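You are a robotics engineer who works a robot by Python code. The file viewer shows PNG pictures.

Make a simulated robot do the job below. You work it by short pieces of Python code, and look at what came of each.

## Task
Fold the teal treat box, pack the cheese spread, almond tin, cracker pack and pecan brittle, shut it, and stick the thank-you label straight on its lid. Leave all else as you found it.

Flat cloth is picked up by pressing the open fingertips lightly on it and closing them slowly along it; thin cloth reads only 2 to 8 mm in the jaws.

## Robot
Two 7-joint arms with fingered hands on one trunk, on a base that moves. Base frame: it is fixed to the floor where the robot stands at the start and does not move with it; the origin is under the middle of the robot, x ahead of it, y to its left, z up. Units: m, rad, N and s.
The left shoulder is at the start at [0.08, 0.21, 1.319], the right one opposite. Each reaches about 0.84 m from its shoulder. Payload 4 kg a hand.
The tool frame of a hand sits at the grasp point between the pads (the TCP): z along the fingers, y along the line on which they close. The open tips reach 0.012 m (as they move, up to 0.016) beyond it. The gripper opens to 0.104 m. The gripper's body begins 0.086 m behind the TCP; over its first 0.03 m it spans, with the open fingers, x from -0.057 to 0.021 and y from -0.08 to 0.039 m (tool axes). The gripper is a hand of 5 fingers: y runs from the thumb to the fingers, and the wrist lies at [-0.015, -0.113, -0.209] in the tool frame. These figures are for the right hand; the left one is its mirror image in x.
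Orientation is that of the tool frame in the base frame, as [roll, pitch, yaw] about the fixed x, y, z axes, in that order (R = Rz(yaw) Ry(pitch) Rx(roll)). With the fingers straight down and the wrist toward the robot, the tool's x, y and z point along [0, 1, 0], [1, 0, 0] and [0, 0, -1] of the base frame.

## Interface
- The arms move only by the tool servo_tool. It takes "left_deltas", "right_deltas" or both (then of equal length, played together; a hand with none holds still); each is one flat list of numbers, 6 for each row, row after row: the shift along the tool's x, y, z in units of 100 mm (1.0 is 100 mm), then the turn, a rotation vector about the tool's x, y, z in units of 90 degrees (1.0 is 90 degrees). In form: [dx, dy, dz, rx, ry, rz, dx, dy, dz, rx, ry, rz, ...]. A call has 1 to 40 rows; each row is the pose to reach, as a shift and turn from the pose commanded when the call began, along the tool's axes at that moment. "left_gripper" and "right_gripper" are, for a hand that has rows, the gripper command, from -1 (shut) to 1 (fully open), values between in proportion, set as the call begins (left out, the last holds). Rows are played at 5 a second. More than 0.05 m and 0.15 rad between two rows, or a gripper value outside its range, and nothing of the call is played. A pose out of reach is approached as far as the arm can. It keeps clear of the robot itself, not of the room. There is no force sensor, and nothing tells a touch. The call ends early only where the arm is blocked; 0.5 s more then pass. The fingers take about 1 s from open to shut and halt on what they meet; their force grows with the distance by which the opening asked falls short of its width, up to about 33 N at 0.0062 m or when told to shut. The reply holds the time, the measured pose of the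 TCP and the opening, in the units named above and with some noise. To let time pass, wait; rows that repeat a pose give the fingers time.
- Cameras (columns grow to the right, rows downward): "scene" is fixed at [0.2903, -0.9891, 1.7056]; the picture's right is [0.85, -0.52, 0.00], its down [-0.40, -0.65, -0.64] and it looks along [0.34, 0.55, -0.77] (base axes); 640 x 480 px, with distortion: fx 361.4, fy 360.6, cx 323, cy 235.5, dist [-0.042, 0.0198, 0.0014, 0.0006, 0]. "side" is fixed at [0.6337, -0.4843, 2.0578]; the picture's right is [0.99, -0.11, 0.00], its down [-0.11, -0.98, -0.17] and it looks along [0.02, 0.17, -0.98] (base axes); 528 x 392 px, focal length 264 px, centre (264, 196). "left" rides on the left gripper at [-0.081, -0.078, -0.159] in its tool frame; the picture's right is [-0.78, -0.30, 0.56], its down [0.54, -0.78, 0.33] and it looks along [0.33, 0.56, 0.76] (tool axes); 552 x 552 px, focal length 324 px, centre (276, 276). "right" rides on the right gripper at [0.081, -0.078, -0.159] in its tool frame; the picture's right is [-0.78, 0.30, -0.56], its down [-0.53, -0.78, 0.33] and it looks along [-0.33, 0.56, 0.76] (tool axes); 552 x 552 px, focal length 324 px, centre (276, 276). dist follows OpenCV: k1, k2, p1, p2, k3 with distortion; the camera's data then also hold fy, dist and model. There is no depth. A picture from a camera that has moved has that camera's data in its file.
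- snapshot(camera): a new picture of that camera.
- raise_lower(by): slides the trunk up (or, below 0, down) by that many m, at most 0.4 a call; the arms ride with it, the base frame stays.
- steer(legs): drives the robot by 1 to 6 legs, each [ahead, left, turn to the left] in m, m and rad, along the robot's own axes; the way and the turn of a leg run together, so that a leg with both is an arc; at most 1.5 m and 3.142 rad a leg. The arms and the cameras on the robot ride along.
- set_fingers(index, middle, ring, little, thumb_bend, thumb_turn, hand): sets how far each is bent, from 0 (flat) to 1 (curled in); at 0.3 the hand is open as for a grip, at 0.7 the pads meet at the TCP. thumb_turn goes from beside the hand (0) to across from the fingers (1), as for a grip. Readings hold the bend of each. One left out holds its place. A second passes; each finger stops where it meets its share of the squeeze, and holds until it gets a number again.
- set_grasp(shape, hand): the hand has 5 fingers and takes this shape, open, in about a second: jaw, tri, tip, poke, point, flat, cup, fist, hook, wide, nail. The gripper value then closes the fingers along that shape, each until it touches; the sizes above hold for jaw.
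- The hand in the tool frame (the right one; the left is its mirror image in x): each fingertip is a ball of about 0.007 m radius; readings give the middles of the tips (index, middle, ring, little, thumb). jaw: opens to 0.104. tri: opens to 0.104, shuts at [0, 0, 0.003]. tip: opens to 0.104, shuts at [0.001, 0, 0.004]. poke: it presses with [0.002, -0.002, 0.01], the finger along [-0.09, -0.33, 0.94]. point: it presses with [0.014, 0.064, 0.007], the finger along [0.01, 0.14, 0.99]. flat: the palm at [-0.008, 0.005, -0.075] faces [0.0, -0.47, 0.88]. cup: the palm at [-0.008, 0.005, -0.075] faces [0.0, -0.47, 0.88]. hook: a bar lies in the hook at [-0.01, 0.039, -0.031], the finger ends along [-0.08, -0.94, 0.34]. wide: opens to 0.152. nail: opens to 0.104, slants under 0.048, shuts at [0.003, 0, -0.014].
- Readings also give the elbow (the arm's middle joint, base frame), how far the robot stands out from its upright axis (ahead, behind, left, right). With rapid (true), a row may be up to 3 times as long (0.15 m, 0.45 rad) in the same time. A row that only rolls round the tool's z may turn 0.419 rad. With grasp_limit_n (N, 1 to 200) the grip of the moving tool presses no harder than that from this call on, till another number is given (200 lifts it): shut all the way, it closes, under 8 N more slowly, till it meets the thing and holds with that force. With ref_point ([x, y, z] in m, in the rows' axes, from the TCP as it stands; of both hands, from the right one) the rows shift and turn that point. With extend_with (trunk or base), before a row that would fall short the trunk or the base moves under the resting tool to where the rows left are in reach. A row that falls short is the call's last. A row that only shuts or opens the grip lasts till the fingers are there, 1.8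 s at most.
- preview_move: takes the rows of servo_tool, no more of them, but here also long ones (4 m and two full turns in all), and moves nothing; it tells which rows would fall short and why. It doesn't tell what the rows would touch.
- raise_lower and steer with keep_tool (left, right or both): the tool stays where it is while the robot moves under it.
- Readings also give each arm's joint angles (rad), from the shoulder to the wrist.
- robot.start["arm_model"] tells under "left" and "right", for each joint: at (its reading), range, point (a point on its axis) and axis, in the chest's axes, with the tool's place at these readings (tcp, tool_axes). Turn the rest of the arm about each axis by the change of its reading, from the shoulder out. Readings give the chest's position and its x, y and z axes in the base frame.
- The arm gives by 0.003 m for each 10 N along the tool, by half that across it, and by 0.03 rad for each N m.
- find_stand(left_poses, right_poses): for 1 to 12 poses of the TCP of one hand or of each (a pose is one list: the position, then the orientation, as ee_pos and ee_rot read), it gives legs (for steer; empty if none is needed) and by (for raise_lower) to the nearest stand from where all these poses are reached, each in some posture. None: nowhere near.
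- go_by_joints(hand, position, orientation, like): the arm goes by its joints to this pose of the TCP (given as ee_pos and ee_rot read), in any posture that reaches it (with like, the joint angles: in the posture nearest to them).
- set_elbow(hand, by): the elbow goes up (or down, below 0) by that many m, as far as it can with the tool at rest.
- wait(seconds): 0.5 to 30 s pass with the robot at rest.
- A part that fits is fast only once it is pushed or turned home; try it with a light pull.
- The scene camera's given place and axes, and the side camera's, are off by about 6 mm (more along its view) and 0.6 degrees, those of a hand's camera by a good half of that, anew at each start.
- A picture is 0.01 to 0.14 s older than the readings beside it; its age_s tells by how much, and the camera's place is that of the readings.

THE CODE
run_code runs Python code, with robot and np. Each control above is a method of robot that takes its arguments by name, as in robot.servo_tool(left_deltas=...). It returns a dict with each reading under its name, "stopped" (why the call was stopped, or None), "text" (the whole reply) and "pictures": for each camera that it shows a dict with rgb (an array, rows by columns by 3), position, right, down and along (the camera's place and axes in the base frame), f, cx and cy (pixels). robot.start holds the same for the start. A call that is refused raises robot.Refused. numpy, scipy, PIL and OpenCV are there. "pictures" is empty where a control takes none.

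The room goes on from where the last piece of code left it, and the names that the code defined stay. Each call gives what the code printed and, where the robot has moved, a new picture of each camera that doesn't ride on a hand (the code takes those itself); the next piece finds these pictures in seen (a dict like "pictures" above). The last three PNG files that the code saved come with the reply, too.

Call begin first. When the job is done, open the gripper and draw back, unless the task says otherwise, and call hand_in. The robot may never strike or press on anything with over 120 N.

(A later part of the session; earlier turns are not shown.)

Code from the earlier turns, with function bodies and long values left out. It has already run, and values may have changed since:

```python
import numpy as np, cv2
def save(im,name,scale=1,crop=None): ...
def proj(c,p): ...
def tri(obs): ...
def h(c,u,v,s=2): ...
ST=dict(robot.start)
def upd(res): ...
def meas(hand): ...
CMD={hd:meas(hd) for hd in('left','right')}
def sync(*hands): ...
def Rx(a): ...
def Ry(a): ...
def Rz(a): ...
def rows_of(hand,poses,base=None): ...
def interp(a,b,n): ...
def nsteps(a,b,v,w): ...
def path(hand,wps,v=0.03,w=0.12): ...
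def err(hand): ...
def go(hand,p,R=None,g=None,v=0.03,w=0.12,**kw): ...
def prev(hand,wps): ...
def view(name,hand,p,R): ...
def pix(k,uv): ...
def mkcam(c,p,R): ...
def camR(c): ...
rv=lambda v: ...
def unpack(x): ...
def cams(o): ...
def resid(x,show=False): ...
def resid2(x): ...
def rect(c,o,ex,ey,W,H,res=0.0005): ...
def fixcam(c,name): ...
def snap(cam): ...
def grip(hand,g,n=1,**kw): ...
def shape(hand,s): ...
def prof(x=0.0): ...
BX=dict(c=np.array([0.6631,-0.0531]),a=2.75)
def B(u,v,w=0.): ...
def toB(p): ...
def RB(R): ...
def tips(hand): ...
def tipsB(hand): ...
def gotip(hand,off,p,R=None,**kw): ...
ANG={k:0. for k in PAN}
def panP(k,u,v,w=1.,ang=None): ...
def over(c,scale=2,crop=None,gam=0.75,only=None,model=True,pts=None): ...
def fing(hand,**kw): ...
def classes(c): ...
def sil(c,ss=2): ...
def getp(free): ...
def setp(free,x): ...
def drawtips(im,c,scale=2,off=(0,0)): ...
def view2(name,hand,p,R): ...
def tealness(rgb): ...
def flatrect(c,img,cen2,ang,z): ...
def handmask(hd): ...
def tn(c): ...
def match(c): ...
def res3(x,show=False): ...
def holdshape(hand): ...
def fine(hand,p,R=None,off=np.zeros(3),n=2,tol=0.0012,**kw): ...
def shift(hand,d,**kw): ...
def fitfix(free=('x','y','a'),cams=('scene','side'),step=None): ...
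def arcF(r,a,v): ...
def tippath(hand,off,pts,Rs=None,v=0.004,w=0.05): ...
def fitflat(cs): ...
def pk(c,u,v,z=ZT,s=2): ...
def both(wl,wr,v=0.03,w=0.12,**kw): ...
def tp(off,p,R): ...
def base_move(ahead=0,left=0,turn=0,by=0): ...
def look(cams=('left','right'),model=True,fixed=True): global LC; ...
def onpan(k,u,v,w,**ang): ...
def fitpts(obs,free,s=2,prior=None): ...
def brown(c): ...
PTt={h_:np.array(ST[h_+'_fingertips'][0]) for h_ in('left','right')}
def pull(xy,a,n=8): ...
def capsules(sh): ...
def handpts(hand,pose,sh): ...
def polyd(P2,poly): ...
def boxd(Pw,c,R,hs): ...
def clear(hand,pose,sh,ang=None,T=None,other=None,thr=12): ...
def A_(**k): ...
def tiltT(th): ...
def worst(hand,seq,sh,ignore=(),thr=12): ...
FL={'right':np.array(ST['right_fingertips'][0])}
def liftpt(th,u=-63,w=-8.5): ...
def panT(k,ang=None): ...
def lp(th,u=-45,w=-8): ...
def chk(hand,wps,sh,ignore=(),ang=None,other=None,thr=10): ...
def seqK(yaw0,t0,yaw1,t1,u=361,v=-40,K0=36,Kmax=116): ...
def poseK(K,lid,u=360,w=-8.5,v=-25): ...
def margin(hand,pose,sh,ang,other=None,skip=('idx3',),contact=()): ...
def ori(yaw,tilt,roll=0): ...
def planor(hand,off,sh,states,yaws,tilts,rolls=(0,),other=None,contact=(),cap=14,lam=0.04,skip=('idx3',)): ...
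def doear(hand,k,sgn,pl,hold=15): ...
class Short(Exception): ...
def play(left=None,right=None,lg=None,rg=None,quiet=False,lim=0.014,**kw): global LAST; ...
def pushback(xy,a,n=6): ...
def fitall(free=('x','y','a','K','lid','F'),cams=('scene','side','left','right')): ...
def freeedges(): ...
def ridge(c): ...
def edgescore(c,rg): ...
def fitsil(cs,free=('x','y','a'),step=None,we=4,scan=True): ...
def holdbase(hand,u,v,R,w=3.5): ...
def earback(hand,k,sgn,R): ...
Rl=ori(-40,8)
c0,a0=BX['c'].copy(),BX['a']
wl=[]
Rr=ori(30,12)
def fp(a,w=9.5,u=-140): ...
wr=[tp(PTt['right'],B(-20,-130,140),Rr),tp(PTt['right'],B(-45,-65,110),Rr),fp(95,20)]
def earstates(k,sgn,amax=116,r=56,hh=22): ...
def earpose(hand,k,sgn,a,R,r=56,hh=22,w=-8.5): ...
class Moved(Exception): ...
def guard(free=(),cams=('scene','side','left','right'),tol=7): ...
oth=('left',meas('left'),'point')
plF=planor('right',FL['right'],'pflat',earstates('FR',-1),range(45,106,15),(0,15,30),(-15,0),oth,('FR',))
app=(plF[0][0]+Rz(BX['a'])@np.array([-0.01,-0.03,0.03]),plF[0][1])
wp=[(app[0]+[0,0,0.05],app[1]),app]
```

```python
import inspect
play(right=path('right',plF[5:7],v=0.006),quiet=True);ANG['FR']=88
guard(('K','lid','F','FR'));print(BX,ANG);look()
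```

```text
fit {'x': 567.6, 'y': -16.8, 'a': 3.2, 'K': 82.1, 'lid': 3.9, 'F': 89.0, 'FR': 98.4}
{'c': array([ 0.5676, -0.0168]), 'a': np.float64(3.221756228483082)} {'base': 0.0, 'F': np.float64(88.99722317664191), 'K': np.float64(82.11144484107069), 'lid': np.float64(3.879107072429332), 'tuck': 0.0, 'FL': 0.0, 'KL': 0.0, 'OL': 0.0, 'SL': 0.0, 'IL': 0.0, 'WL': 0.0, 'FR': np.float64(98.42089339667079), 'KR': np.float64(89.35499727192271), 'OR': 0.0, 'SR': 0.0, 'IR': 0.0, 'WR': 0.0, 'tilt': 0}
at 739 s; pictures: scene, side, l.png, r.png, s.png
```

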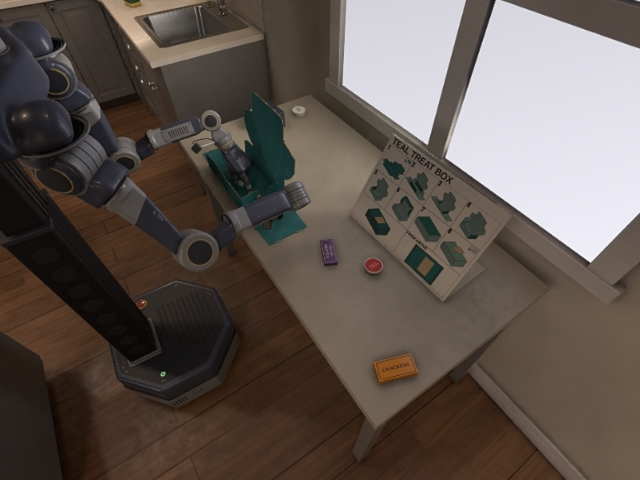

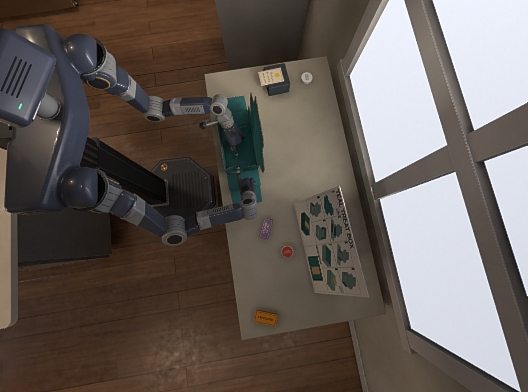

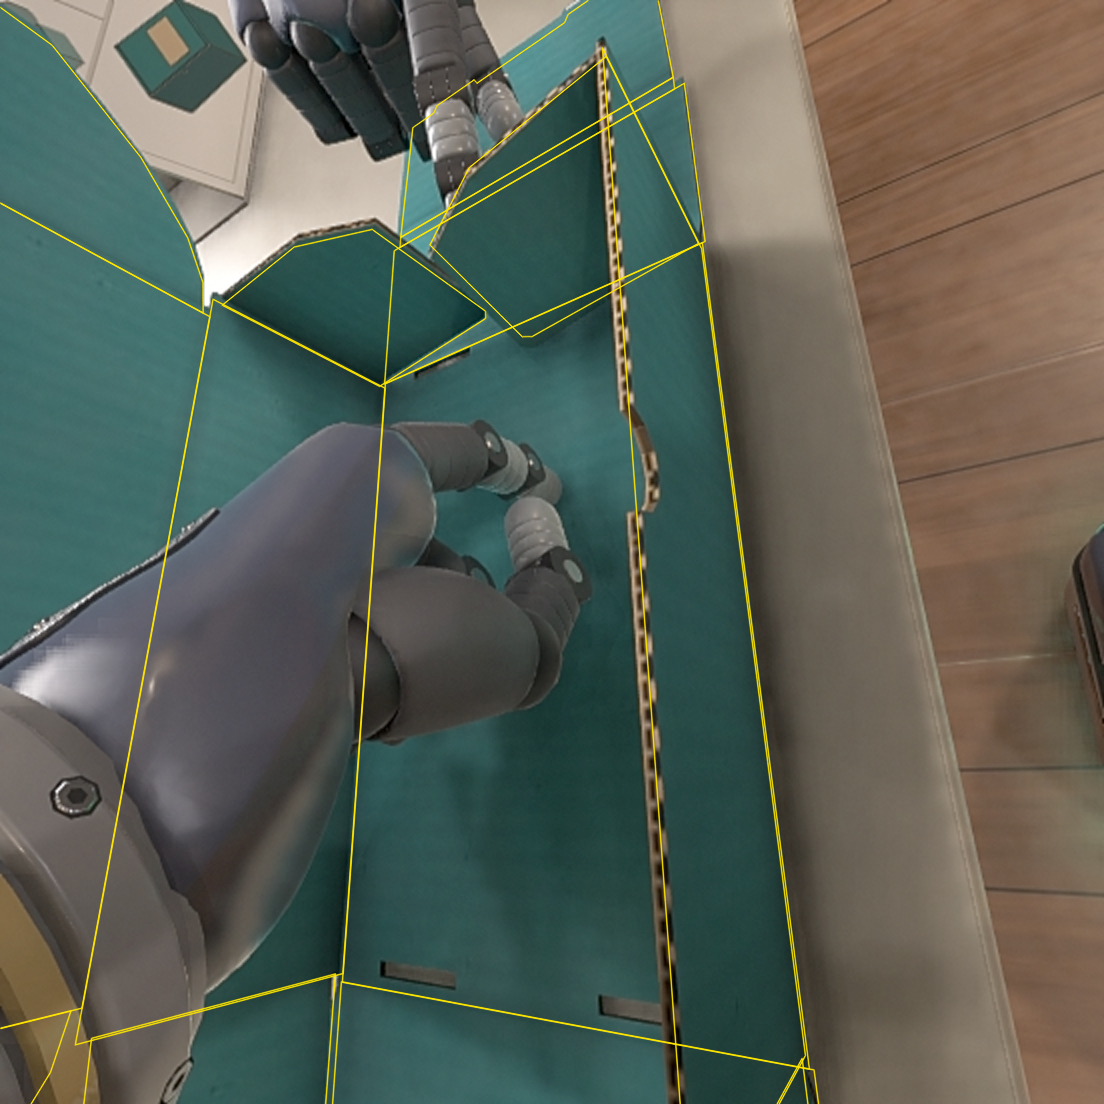

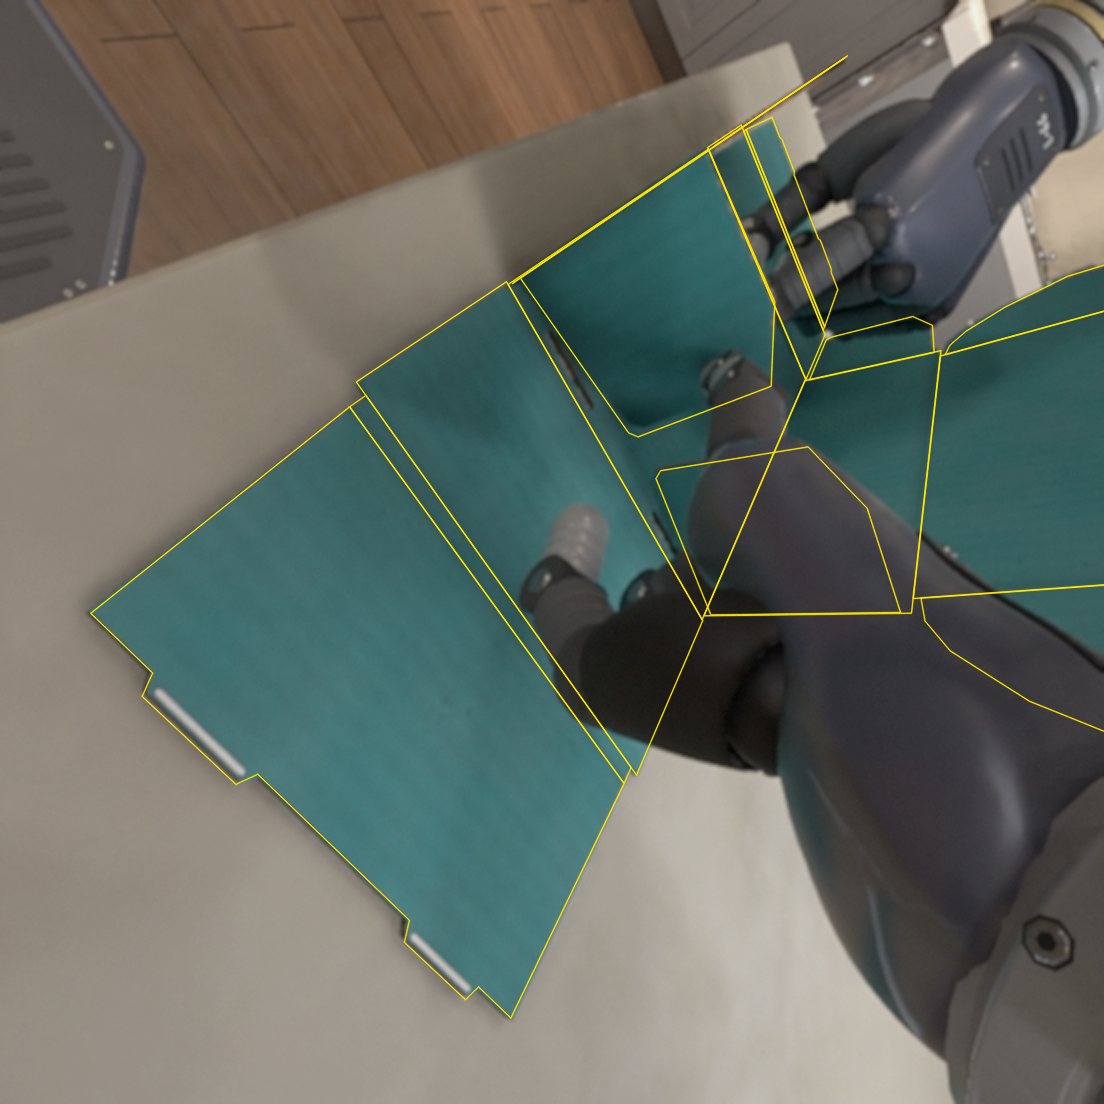

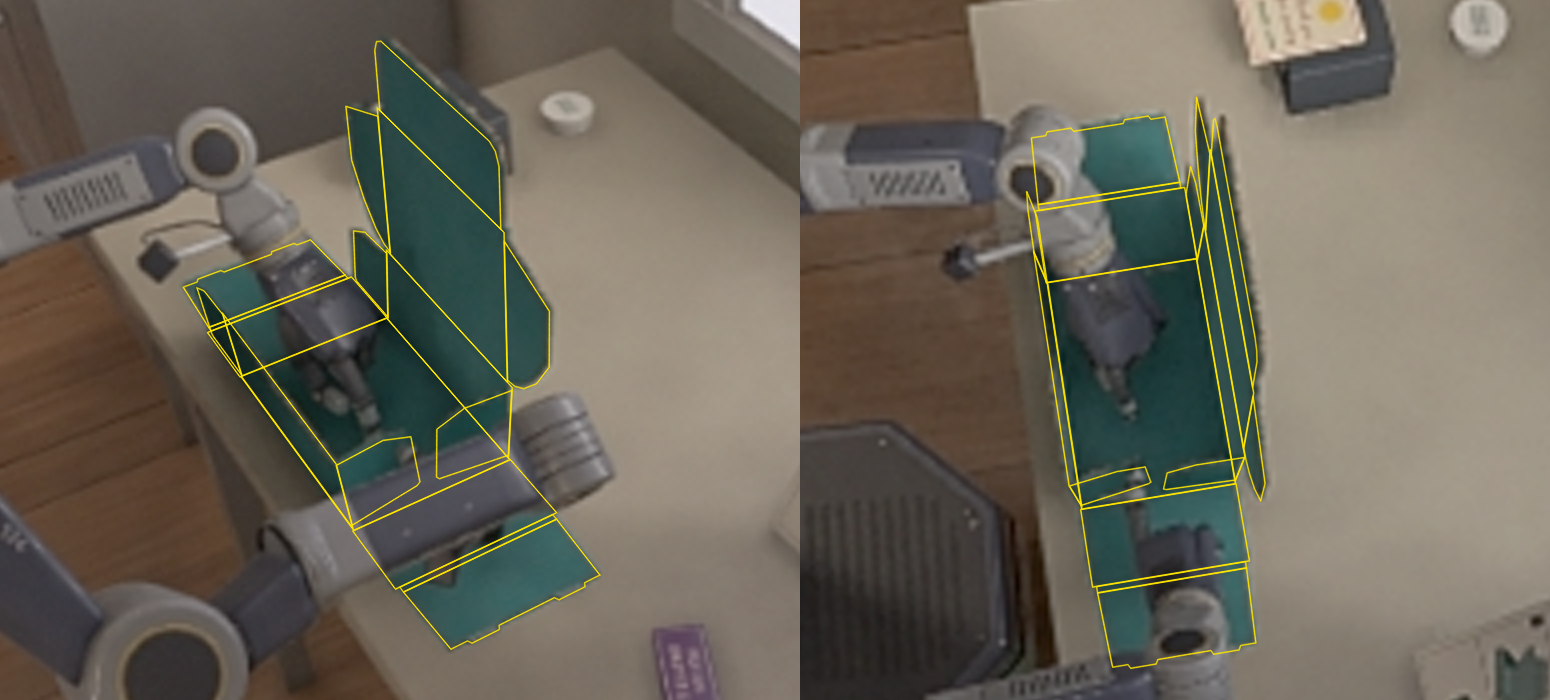

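```python
R=plF[-1][1]
play(right=path('right',[plF[7]],v=0.006),quiet=True);ANG['FR']=110
guard(('F','FR'))
play(right=path('right',[(plF[7][0]*0.5+plF[8][0]*0.5,R)],v=0.006),quiet=True);ANG['FR']=116
guard(('F','FR'));print(ANG['FR'],ANG['F'])
upd(robot.wait(seconds=15))
ps=[plF[7],plF[6],plF[5]];d=Rz(BX['a'])@np.array([0,-1.,0])
ps+=[(ps[-1][0]+0.02*d+[0,0,0.01],R),(ps[-1][0]+0.05*d+[0,0,0.07],R)]
play(right=path('right',ps,v=0.008),quiet=True);upd(robot.wait(seconds=1));ANG['FR']=90
guard(('K','lid','F','FR','KR'));look()
```

```text
fit {'x': 567.4, 'y': -15.9, 'a': 3.2, 'F': 88.4, 'FR': 110.2}
fit {'x': 565.4, 'y': -16.8, 'a': 3.5, 'F': 88.3, 'FR': 111.4}
111.42163772546564 88.29490342929975
fit {'x': 566.9, 'y': -16.6, 'a': 3.3, 'K': 82.2, 'lid': 3.2, 'F': 88.2, 'FR': 75.9, 'KR': 89.4}
at 762 s; pictures: scene, side, l.png, r.png, s.png
```

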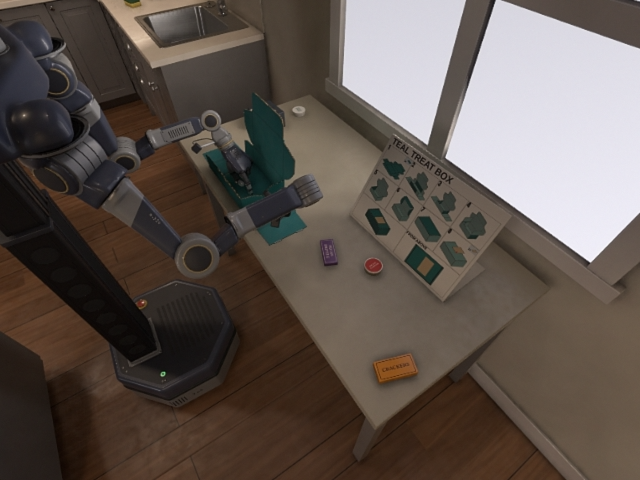

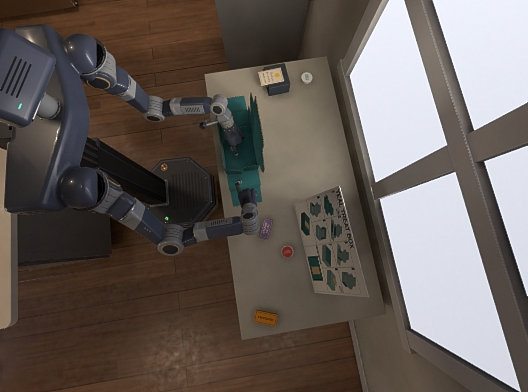

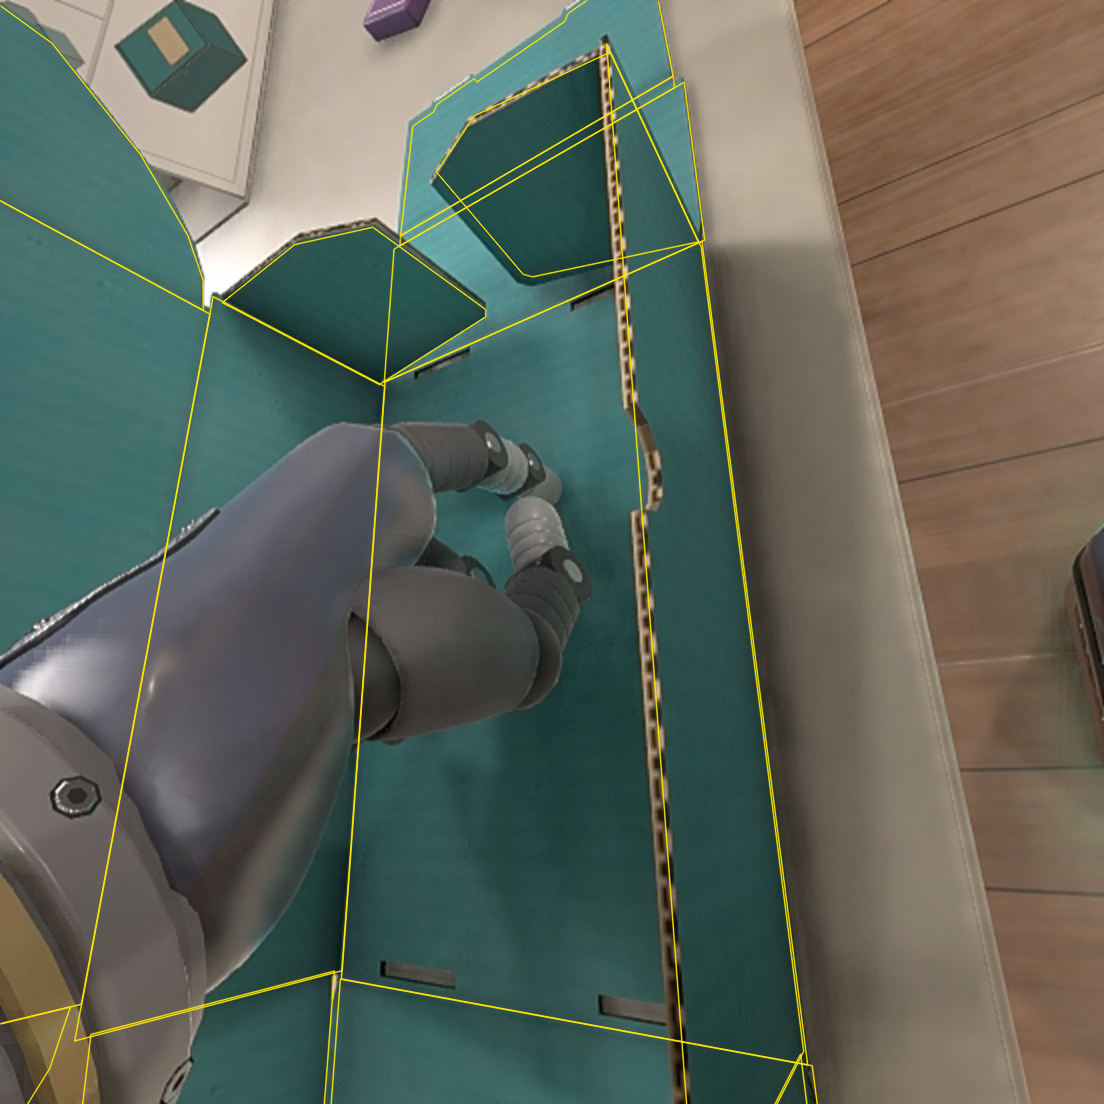

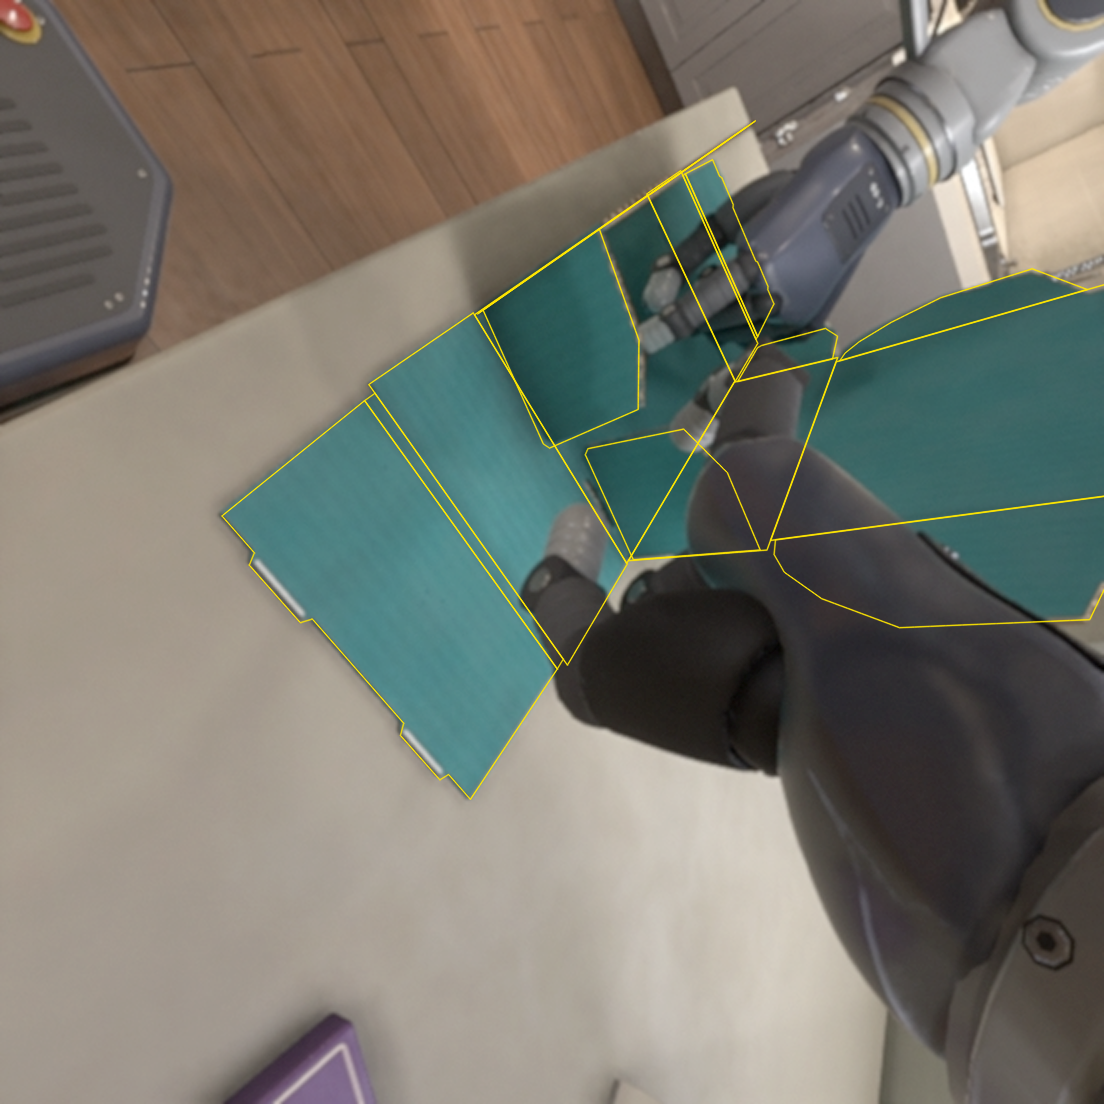

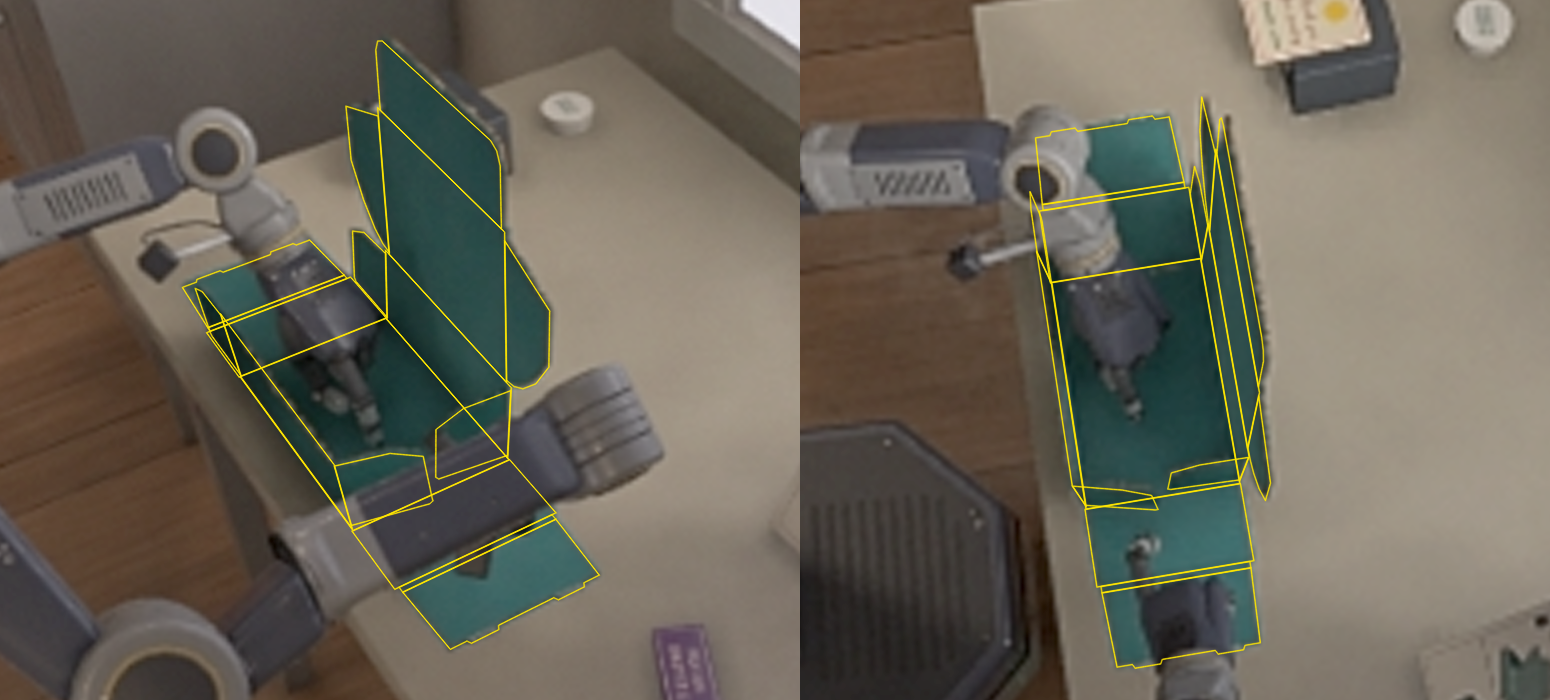

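```python
R=plF[-1][1]
ps=[(plF[5][0]+0.02*d+[0,0,0.01],R),plF[5],plF[6],plF[7],plF[8]]
e=(plF[8][0]+(plF[8][0]-plF[7][0])*0.35+Rz(BX['a'])@np.array([-0.002,0,0]),R)
chk('right',[e],'pflat',ang=A_(FR=122),other=('left',CMD['left'],'point'))
play(right=path('right',ps,v=0.008),quiet=True);ANG['FR']=118
guard(('F','FR'));look(('left',),fixed=False)
```

```text
chk right {'idx3/FR': -6, 'idx2/FR': 2}
fit {'x': 566.5, 'y': -15.8, 'a': 3.3, 'F': 88.5, 'FR': 104.9}
at 766 s; pictures: scene, side, l.png
```

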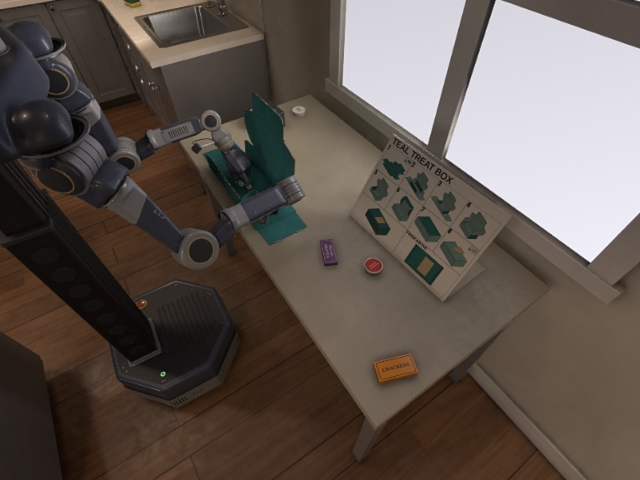

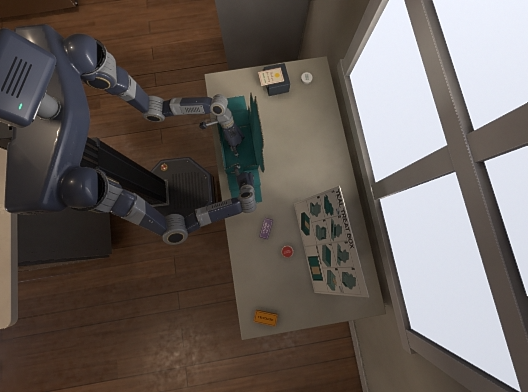

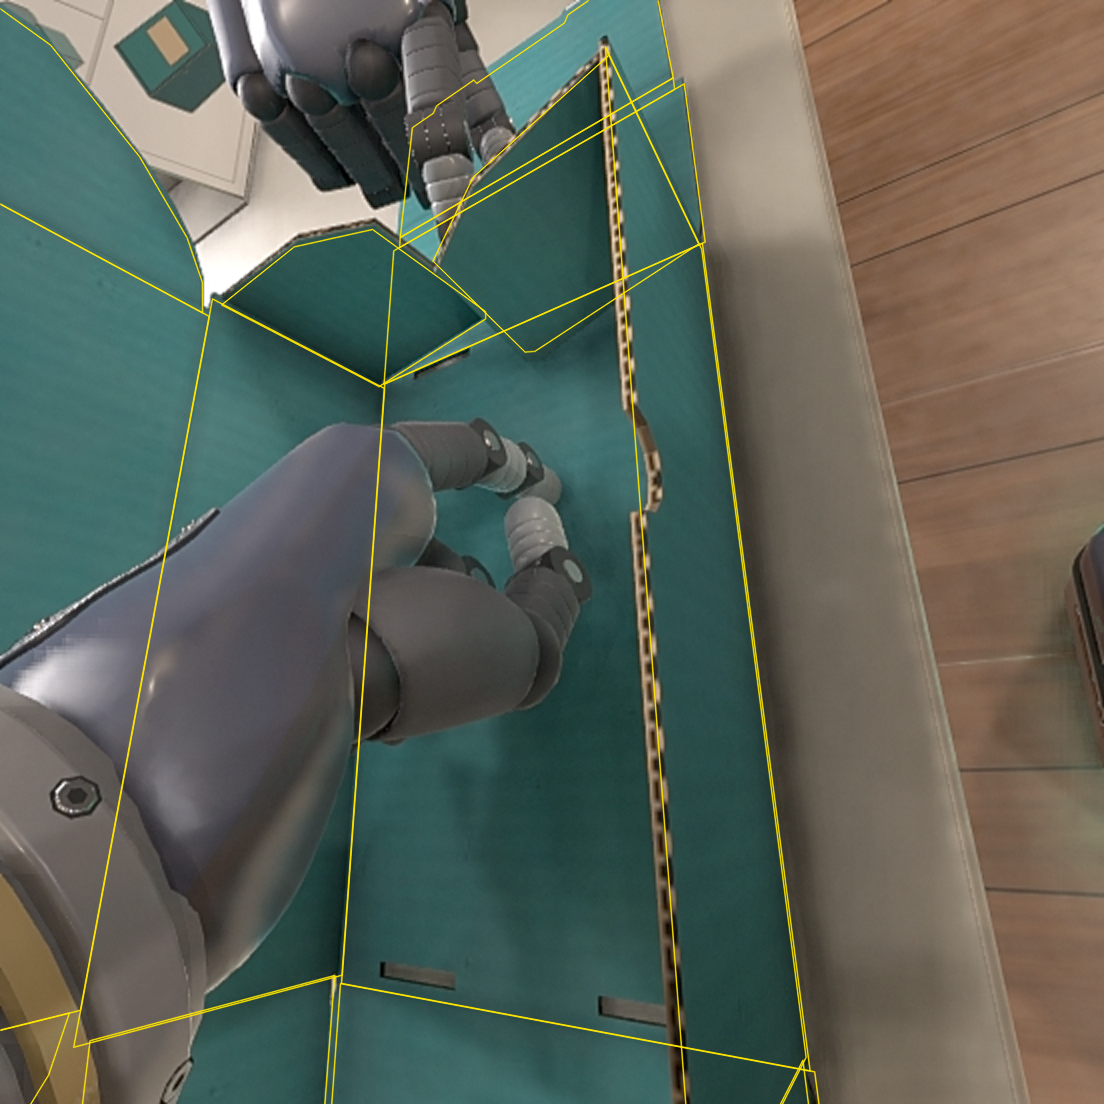

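```python
print(tipsB('right'),err('right'),ST['right_finger bends'] if 'right_finger bends' in ST else [k for k in ST if 'right' in k])
for a in(100,105,110,115,120,125):
    print(a,clear('right',meas('right'),'pflat',A_(FR=a)))
c=snap('left');save(pk(c,*[0,0,0],3) if False else over(c,5,(180,0,380,200),model=False),'l.png')
c=snap('right');save(over(c,2,model=True),'r.png')
```

```text
[[ -11.2 -104.4   46. ]
 [  11.6 -194.3   68.3]
 [  24.9 -192.9   76.3]
 [  36.8 -190.5   83.6]
 [ -15.3 -161.3   31.1]] (array([ 0.0003,  0.0009, -0.0008]), array([ 0.1401,  0.2137, -0.0917])) ['right_ee_pos', 'right_ee_rot', 'right_finger_gap', 'right_shape', 'right_bend', 'right_fingertips', 'right_joint angles', 'right_elbow', "right joints allow a turn about the tool's z of", 'right hand out of reach, approached as far as the arm can']
100 {'idx2/FR': -8, 'idx3/FR': -7, 'idx1/FR': 3}
105 {'idx3/FR': -7, 'idx2/FR': -7, 'idx1/FR': 8}
110 {'idx3/FR': -7, 'idx2/FR': -3}
115 {'idx3/FR': -7, 'idx2/FR': 2}
120 {'idx3/FR': -2, 'idx2/FR': 6}
125 {'idx3/FR': 3, 'idx2/FR': 10}
at 766 s; pictures: l.png, r.png
```

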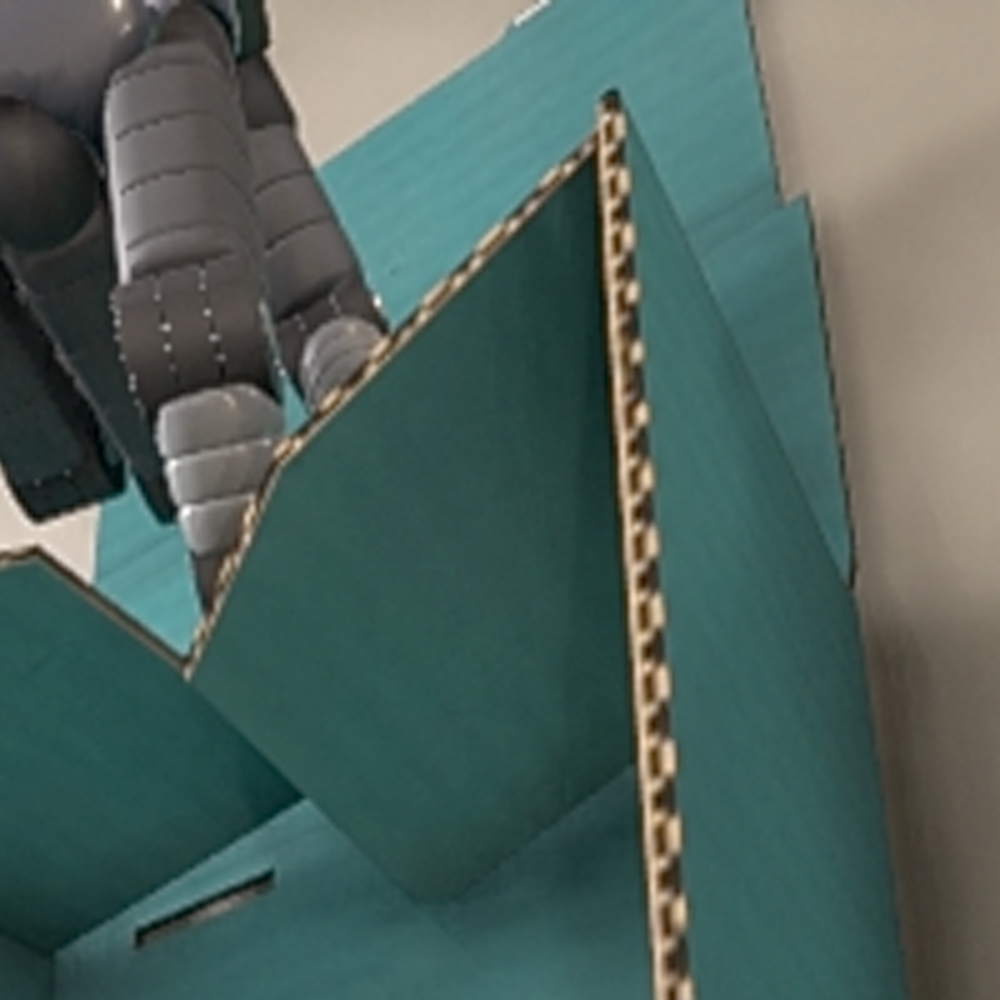

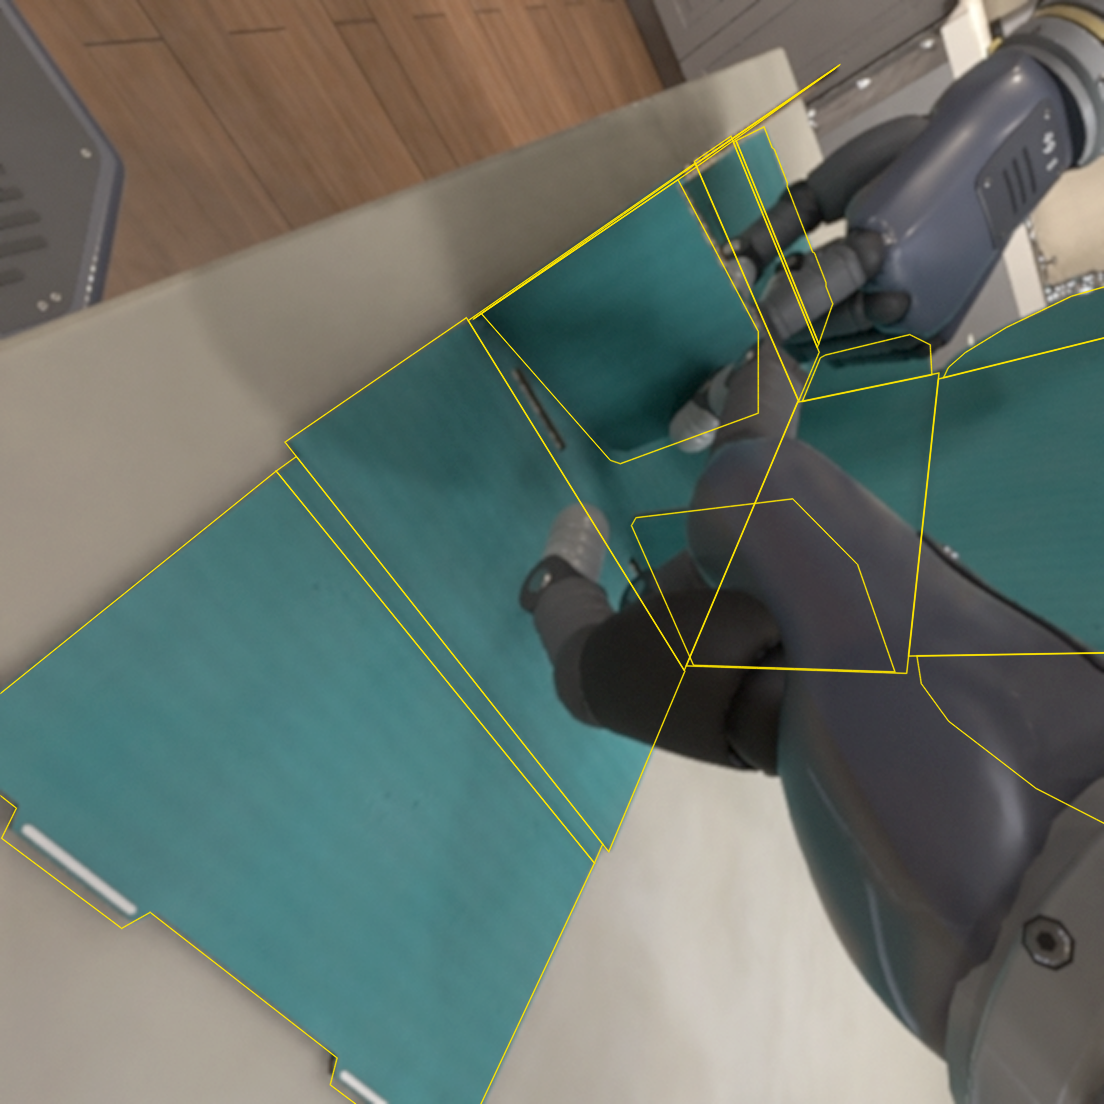

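```python
print(ST['right_bend'],ST['right_shape'],ST['right_fingertips']);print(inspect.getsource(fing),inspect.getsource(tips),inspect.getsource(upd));print(FL,LAST['text'])
print(toB(meas('right')[0]+meas('right')[1]@FL['right']))
```

```text
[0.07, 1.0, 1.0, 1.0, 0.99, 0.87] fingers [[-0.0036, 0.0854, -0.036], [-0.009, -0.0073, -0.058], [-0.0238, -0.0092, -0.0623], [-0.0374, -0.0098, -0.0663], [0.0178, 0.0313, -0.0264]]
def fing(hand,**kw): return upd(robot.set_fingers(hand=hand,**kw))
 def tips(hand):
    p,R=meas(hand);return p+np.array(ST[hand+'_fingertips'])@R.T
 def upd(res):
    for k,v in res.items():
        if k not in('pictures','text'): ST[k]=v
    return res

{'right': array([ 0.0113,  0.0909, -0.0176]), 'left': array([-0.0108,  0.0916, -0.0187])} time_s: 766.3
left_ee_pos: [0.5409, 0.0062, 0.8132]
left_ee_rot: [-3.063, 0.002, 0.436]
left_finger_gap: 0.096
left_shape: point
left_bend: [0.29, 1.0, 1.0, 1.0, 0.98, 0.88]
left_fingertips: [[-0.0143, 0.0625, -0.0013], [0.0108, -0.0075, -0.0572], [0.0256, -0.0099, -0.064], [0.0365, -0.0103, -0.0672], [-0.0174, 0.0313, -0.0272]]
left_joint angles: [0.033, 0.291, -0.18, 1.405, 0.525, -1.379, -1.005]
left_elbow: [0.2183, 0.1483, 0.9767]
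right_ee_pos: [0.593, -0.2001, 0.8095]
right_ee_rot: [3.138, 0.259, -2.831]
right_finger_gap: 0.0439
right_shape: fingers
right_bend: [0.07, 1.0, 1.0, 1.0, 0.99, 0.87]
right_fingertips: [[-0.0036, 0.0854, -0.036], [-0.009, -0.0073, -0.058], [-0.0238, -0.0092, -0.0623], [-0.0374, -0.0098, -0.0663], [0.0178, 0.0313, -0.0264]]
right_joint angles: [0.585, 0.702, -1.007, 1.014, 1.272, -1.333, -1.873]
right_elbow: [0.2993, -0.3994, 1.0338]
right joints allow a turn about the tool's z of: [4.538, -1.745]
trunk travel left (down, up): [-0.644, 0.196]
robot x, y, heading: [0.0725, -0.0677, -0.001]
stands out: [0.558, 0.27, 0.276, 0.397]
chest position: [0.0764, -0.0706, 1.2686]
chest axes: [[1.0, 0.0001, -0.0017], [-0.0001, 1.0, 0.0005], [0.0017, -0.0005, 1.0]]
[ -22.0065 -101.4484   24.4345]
at 766 s; pictures: none, as the robot has not moved
```

```python
ps=[plF[7],plF[6],plF[5]]
ps+=[(ps[-1][0]+0.02*d+[0,0,0.01],R),(ps[-1][0]+0.05*d+[0,0,0.07],R)]
play(right=path('right',ps,v=0.008),quiet=True);upd(robot.wait(seconds=0.5));print(ST['right_bend'],ST['right_fingertips'][0])
shape('right','point');print(ST['right_bend'],ST['right_fingertips'][0])
fing('right',index=0.05);print(ST['right_bend'],ST['right_fingertips'][0])
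upd(robot.wait(seconds=0.5));print(ST['right_bend'],ST['right_fingertips'][0])
ANG['FR']=80;guard(('F','FR'));look(('right',),fixed=False)
```

```text
[0.07, 1.0, 1.0, 1.0, 0.99, 0.87] [-0.0036, 0.0854, -0.036]
[0.28, 1.0, 1.0, 1.0, 0.99, 0.87] [0.0144, 0.063, 0.0002]
[0.06, 1.0, 1.0, 1.0, 0.99, 0.87] [0.0115, 0.0886, -0.0165]
[0.04, 1.0, 1.0, 1.0, 0.99, 0.87] [0.0099, 0.0907, -0.0179]
fit {'x': 567.0, 'y': -17.3, 'a': 3.3, 'F': 88.3, 'FR': 77.7}
at 773 s; pictures: scene, side, r.png
```

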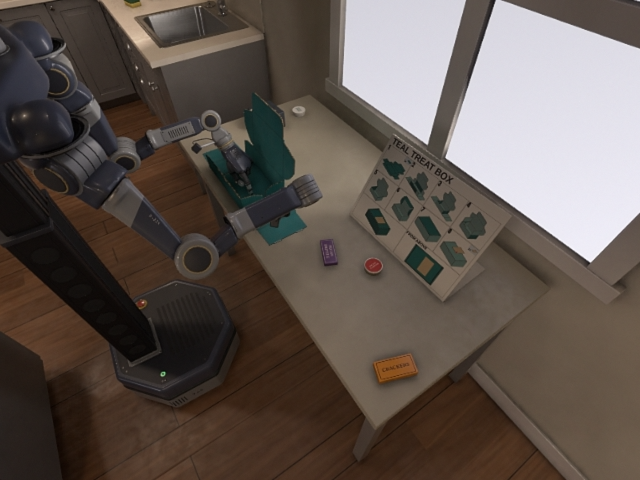

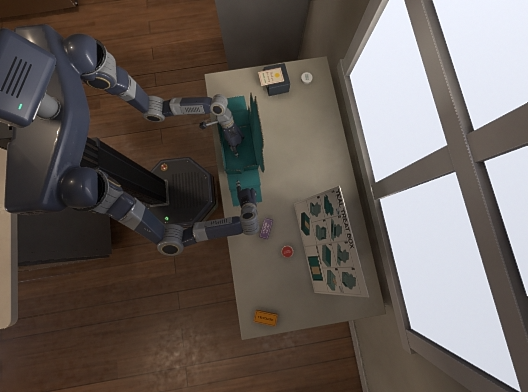

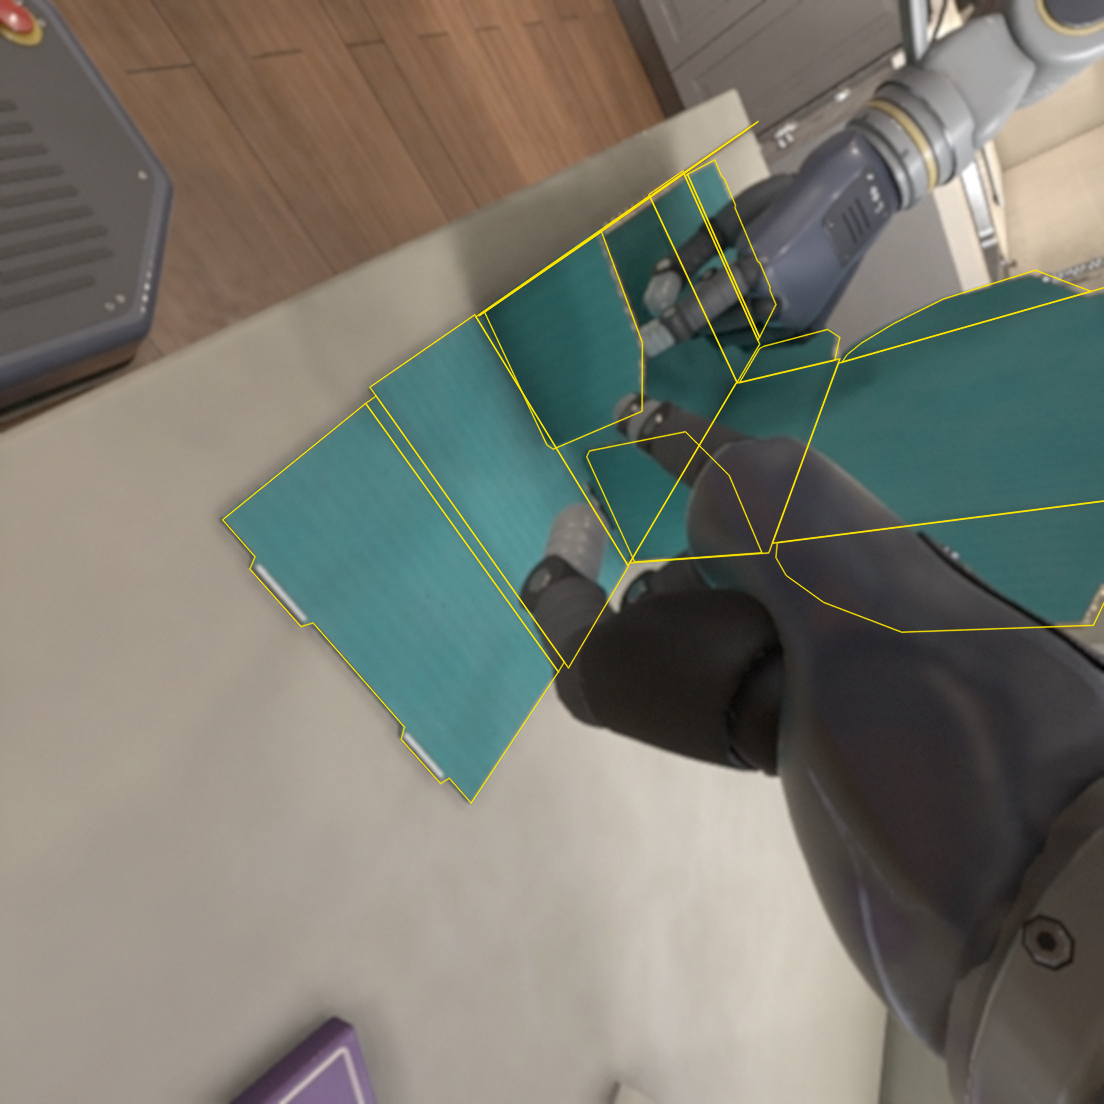

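```python
shape('right','point')
def earst(k,sgn,angs,r=56,hh=24,w=-8.5):
    u=(-76-hh) if k[0]=='F' else (77+hh)
    return [(onpan(k,u,sgn*(117+r),w,**{k:a}),A_(**{k:a})) for a in angs]
st=earst('FR',-1,[62,78,92,105,119])
pl=planor('right',PTt['right'],'point',st,range(45,136,15),(0,-10,-20,-30),(-15,0,15),other=('left',CMD['left'],'point'))
for p,(q,a) in zip(pl,st): print(clear('right',p,'point',a))
print(prev('right',pl))
```

```text
[((45, -30, 0), 6), ((45, -30, 0), 7), ((45, -20, 15), 8), ((45, -20, 15), 9), ((45, -10, 15), 9)]
{'idx3/FR': 0, 'idx2/FR': 3, 'th2/OR': 9, 'mid2/IR': 10, 'th3/OR': 11, 'mid3/IR': 11}
{'idx3/FR': 0, 'idx2/FR': 3, 'th2/OR': 9, 'mid2/IR': 10, 'th3/OR': 11, 'mid2/SR': 11, 'mid3/IR': 11, 'mid2/OR': 12, 'mid3/SR': 12}
{'idx3/FR': 1, 'idx2/FR': 4}
{'idx3/FR': 1, 'idx2/FR': 5}
{'idx3/FR': 2, 'idx2/FR': 5, 'th2/F': 10, 'th2/FR': 11, 'th3/F': 12, 'th3/FR': 12}
every row is in reach
right fingertips at the last pose, as now bent (base frame): [[0.549, -0.119, 0.822], [0.523, -0.198, 0.862], [0.533, -0.211, 0.863], [0.542, -0.221, 0.863], [0.528, -0.145, 0.846]]
{'stopped': None, 'text': 'every row is in reach\nright fingertips at the last pose, as now bent (base frame): [[0.549, -0.119, 0.822], [0.523, -0.198, 0.862], [0.533, -0.211, 0.863], [0.542, -0.221, 0.863], [0.528, -0.145, 0.846]]', 'every row is in reach': '', 'right fingertips at the last pose, as now bent (base frame)': [[0.549, -0.119, 0.822], [0.523, -0.198, 0.862], [0.533, -0.211, 0.863], [0.542, -0.221, 0.863], [0.528, -0.145, 0.846]], 'pictures': {}}
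at 774 s; pictures: scene, side
```

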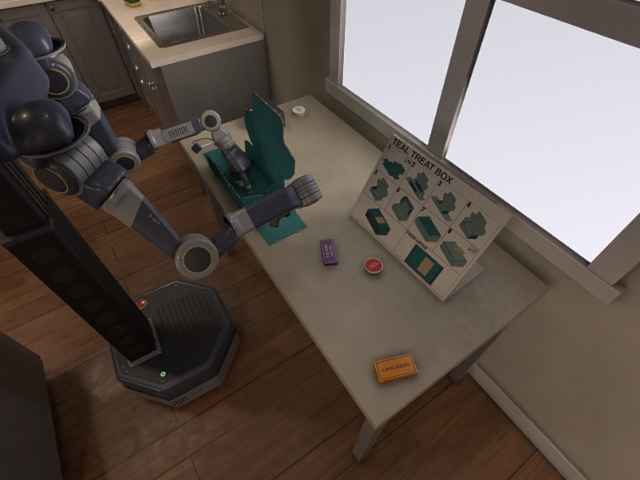

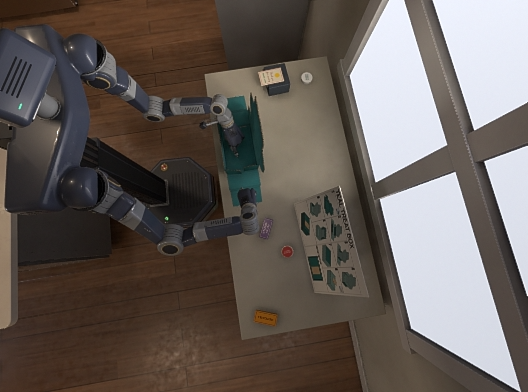

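```python
R=ori(45,-20,15);off=PTt['right']
st=earst('FR',-1,[60,78,92,105,119])
ps=[tp(off,p,R) for p,a in st]
up=(ps[0][0]+[0,-0.01,0.07],R)
chk('right',[up,ps[0]],'point',other=('left',CMD['left'],'point'))
play(right=path('right',[up,ps[0]]),quiet=True)
play(right=path('right',ps[1:],v=0.007));ANG['FR']=118
guard(('F','FR'));print(tipsB('right')[0],ST['right_bend']);look(('left',),fixed=False)
```

```text
chk right {}
right [ 0.5187 -0.1648  0.8002] err mm [ 2.4  0.9 -1.2] deg [-0.   0.2  0.2] gap 0.0959
fit {'x': 566.6, 'y': -16.6, 'a': 3.2, 'F': 88.5, 'FR': 118.4}
[ -19.  -100.    27.7] [0.3, 1.0, 1.0, 1.0, 0.99, 0.87]
at 780 s; pictures: scene, side, l.png
```

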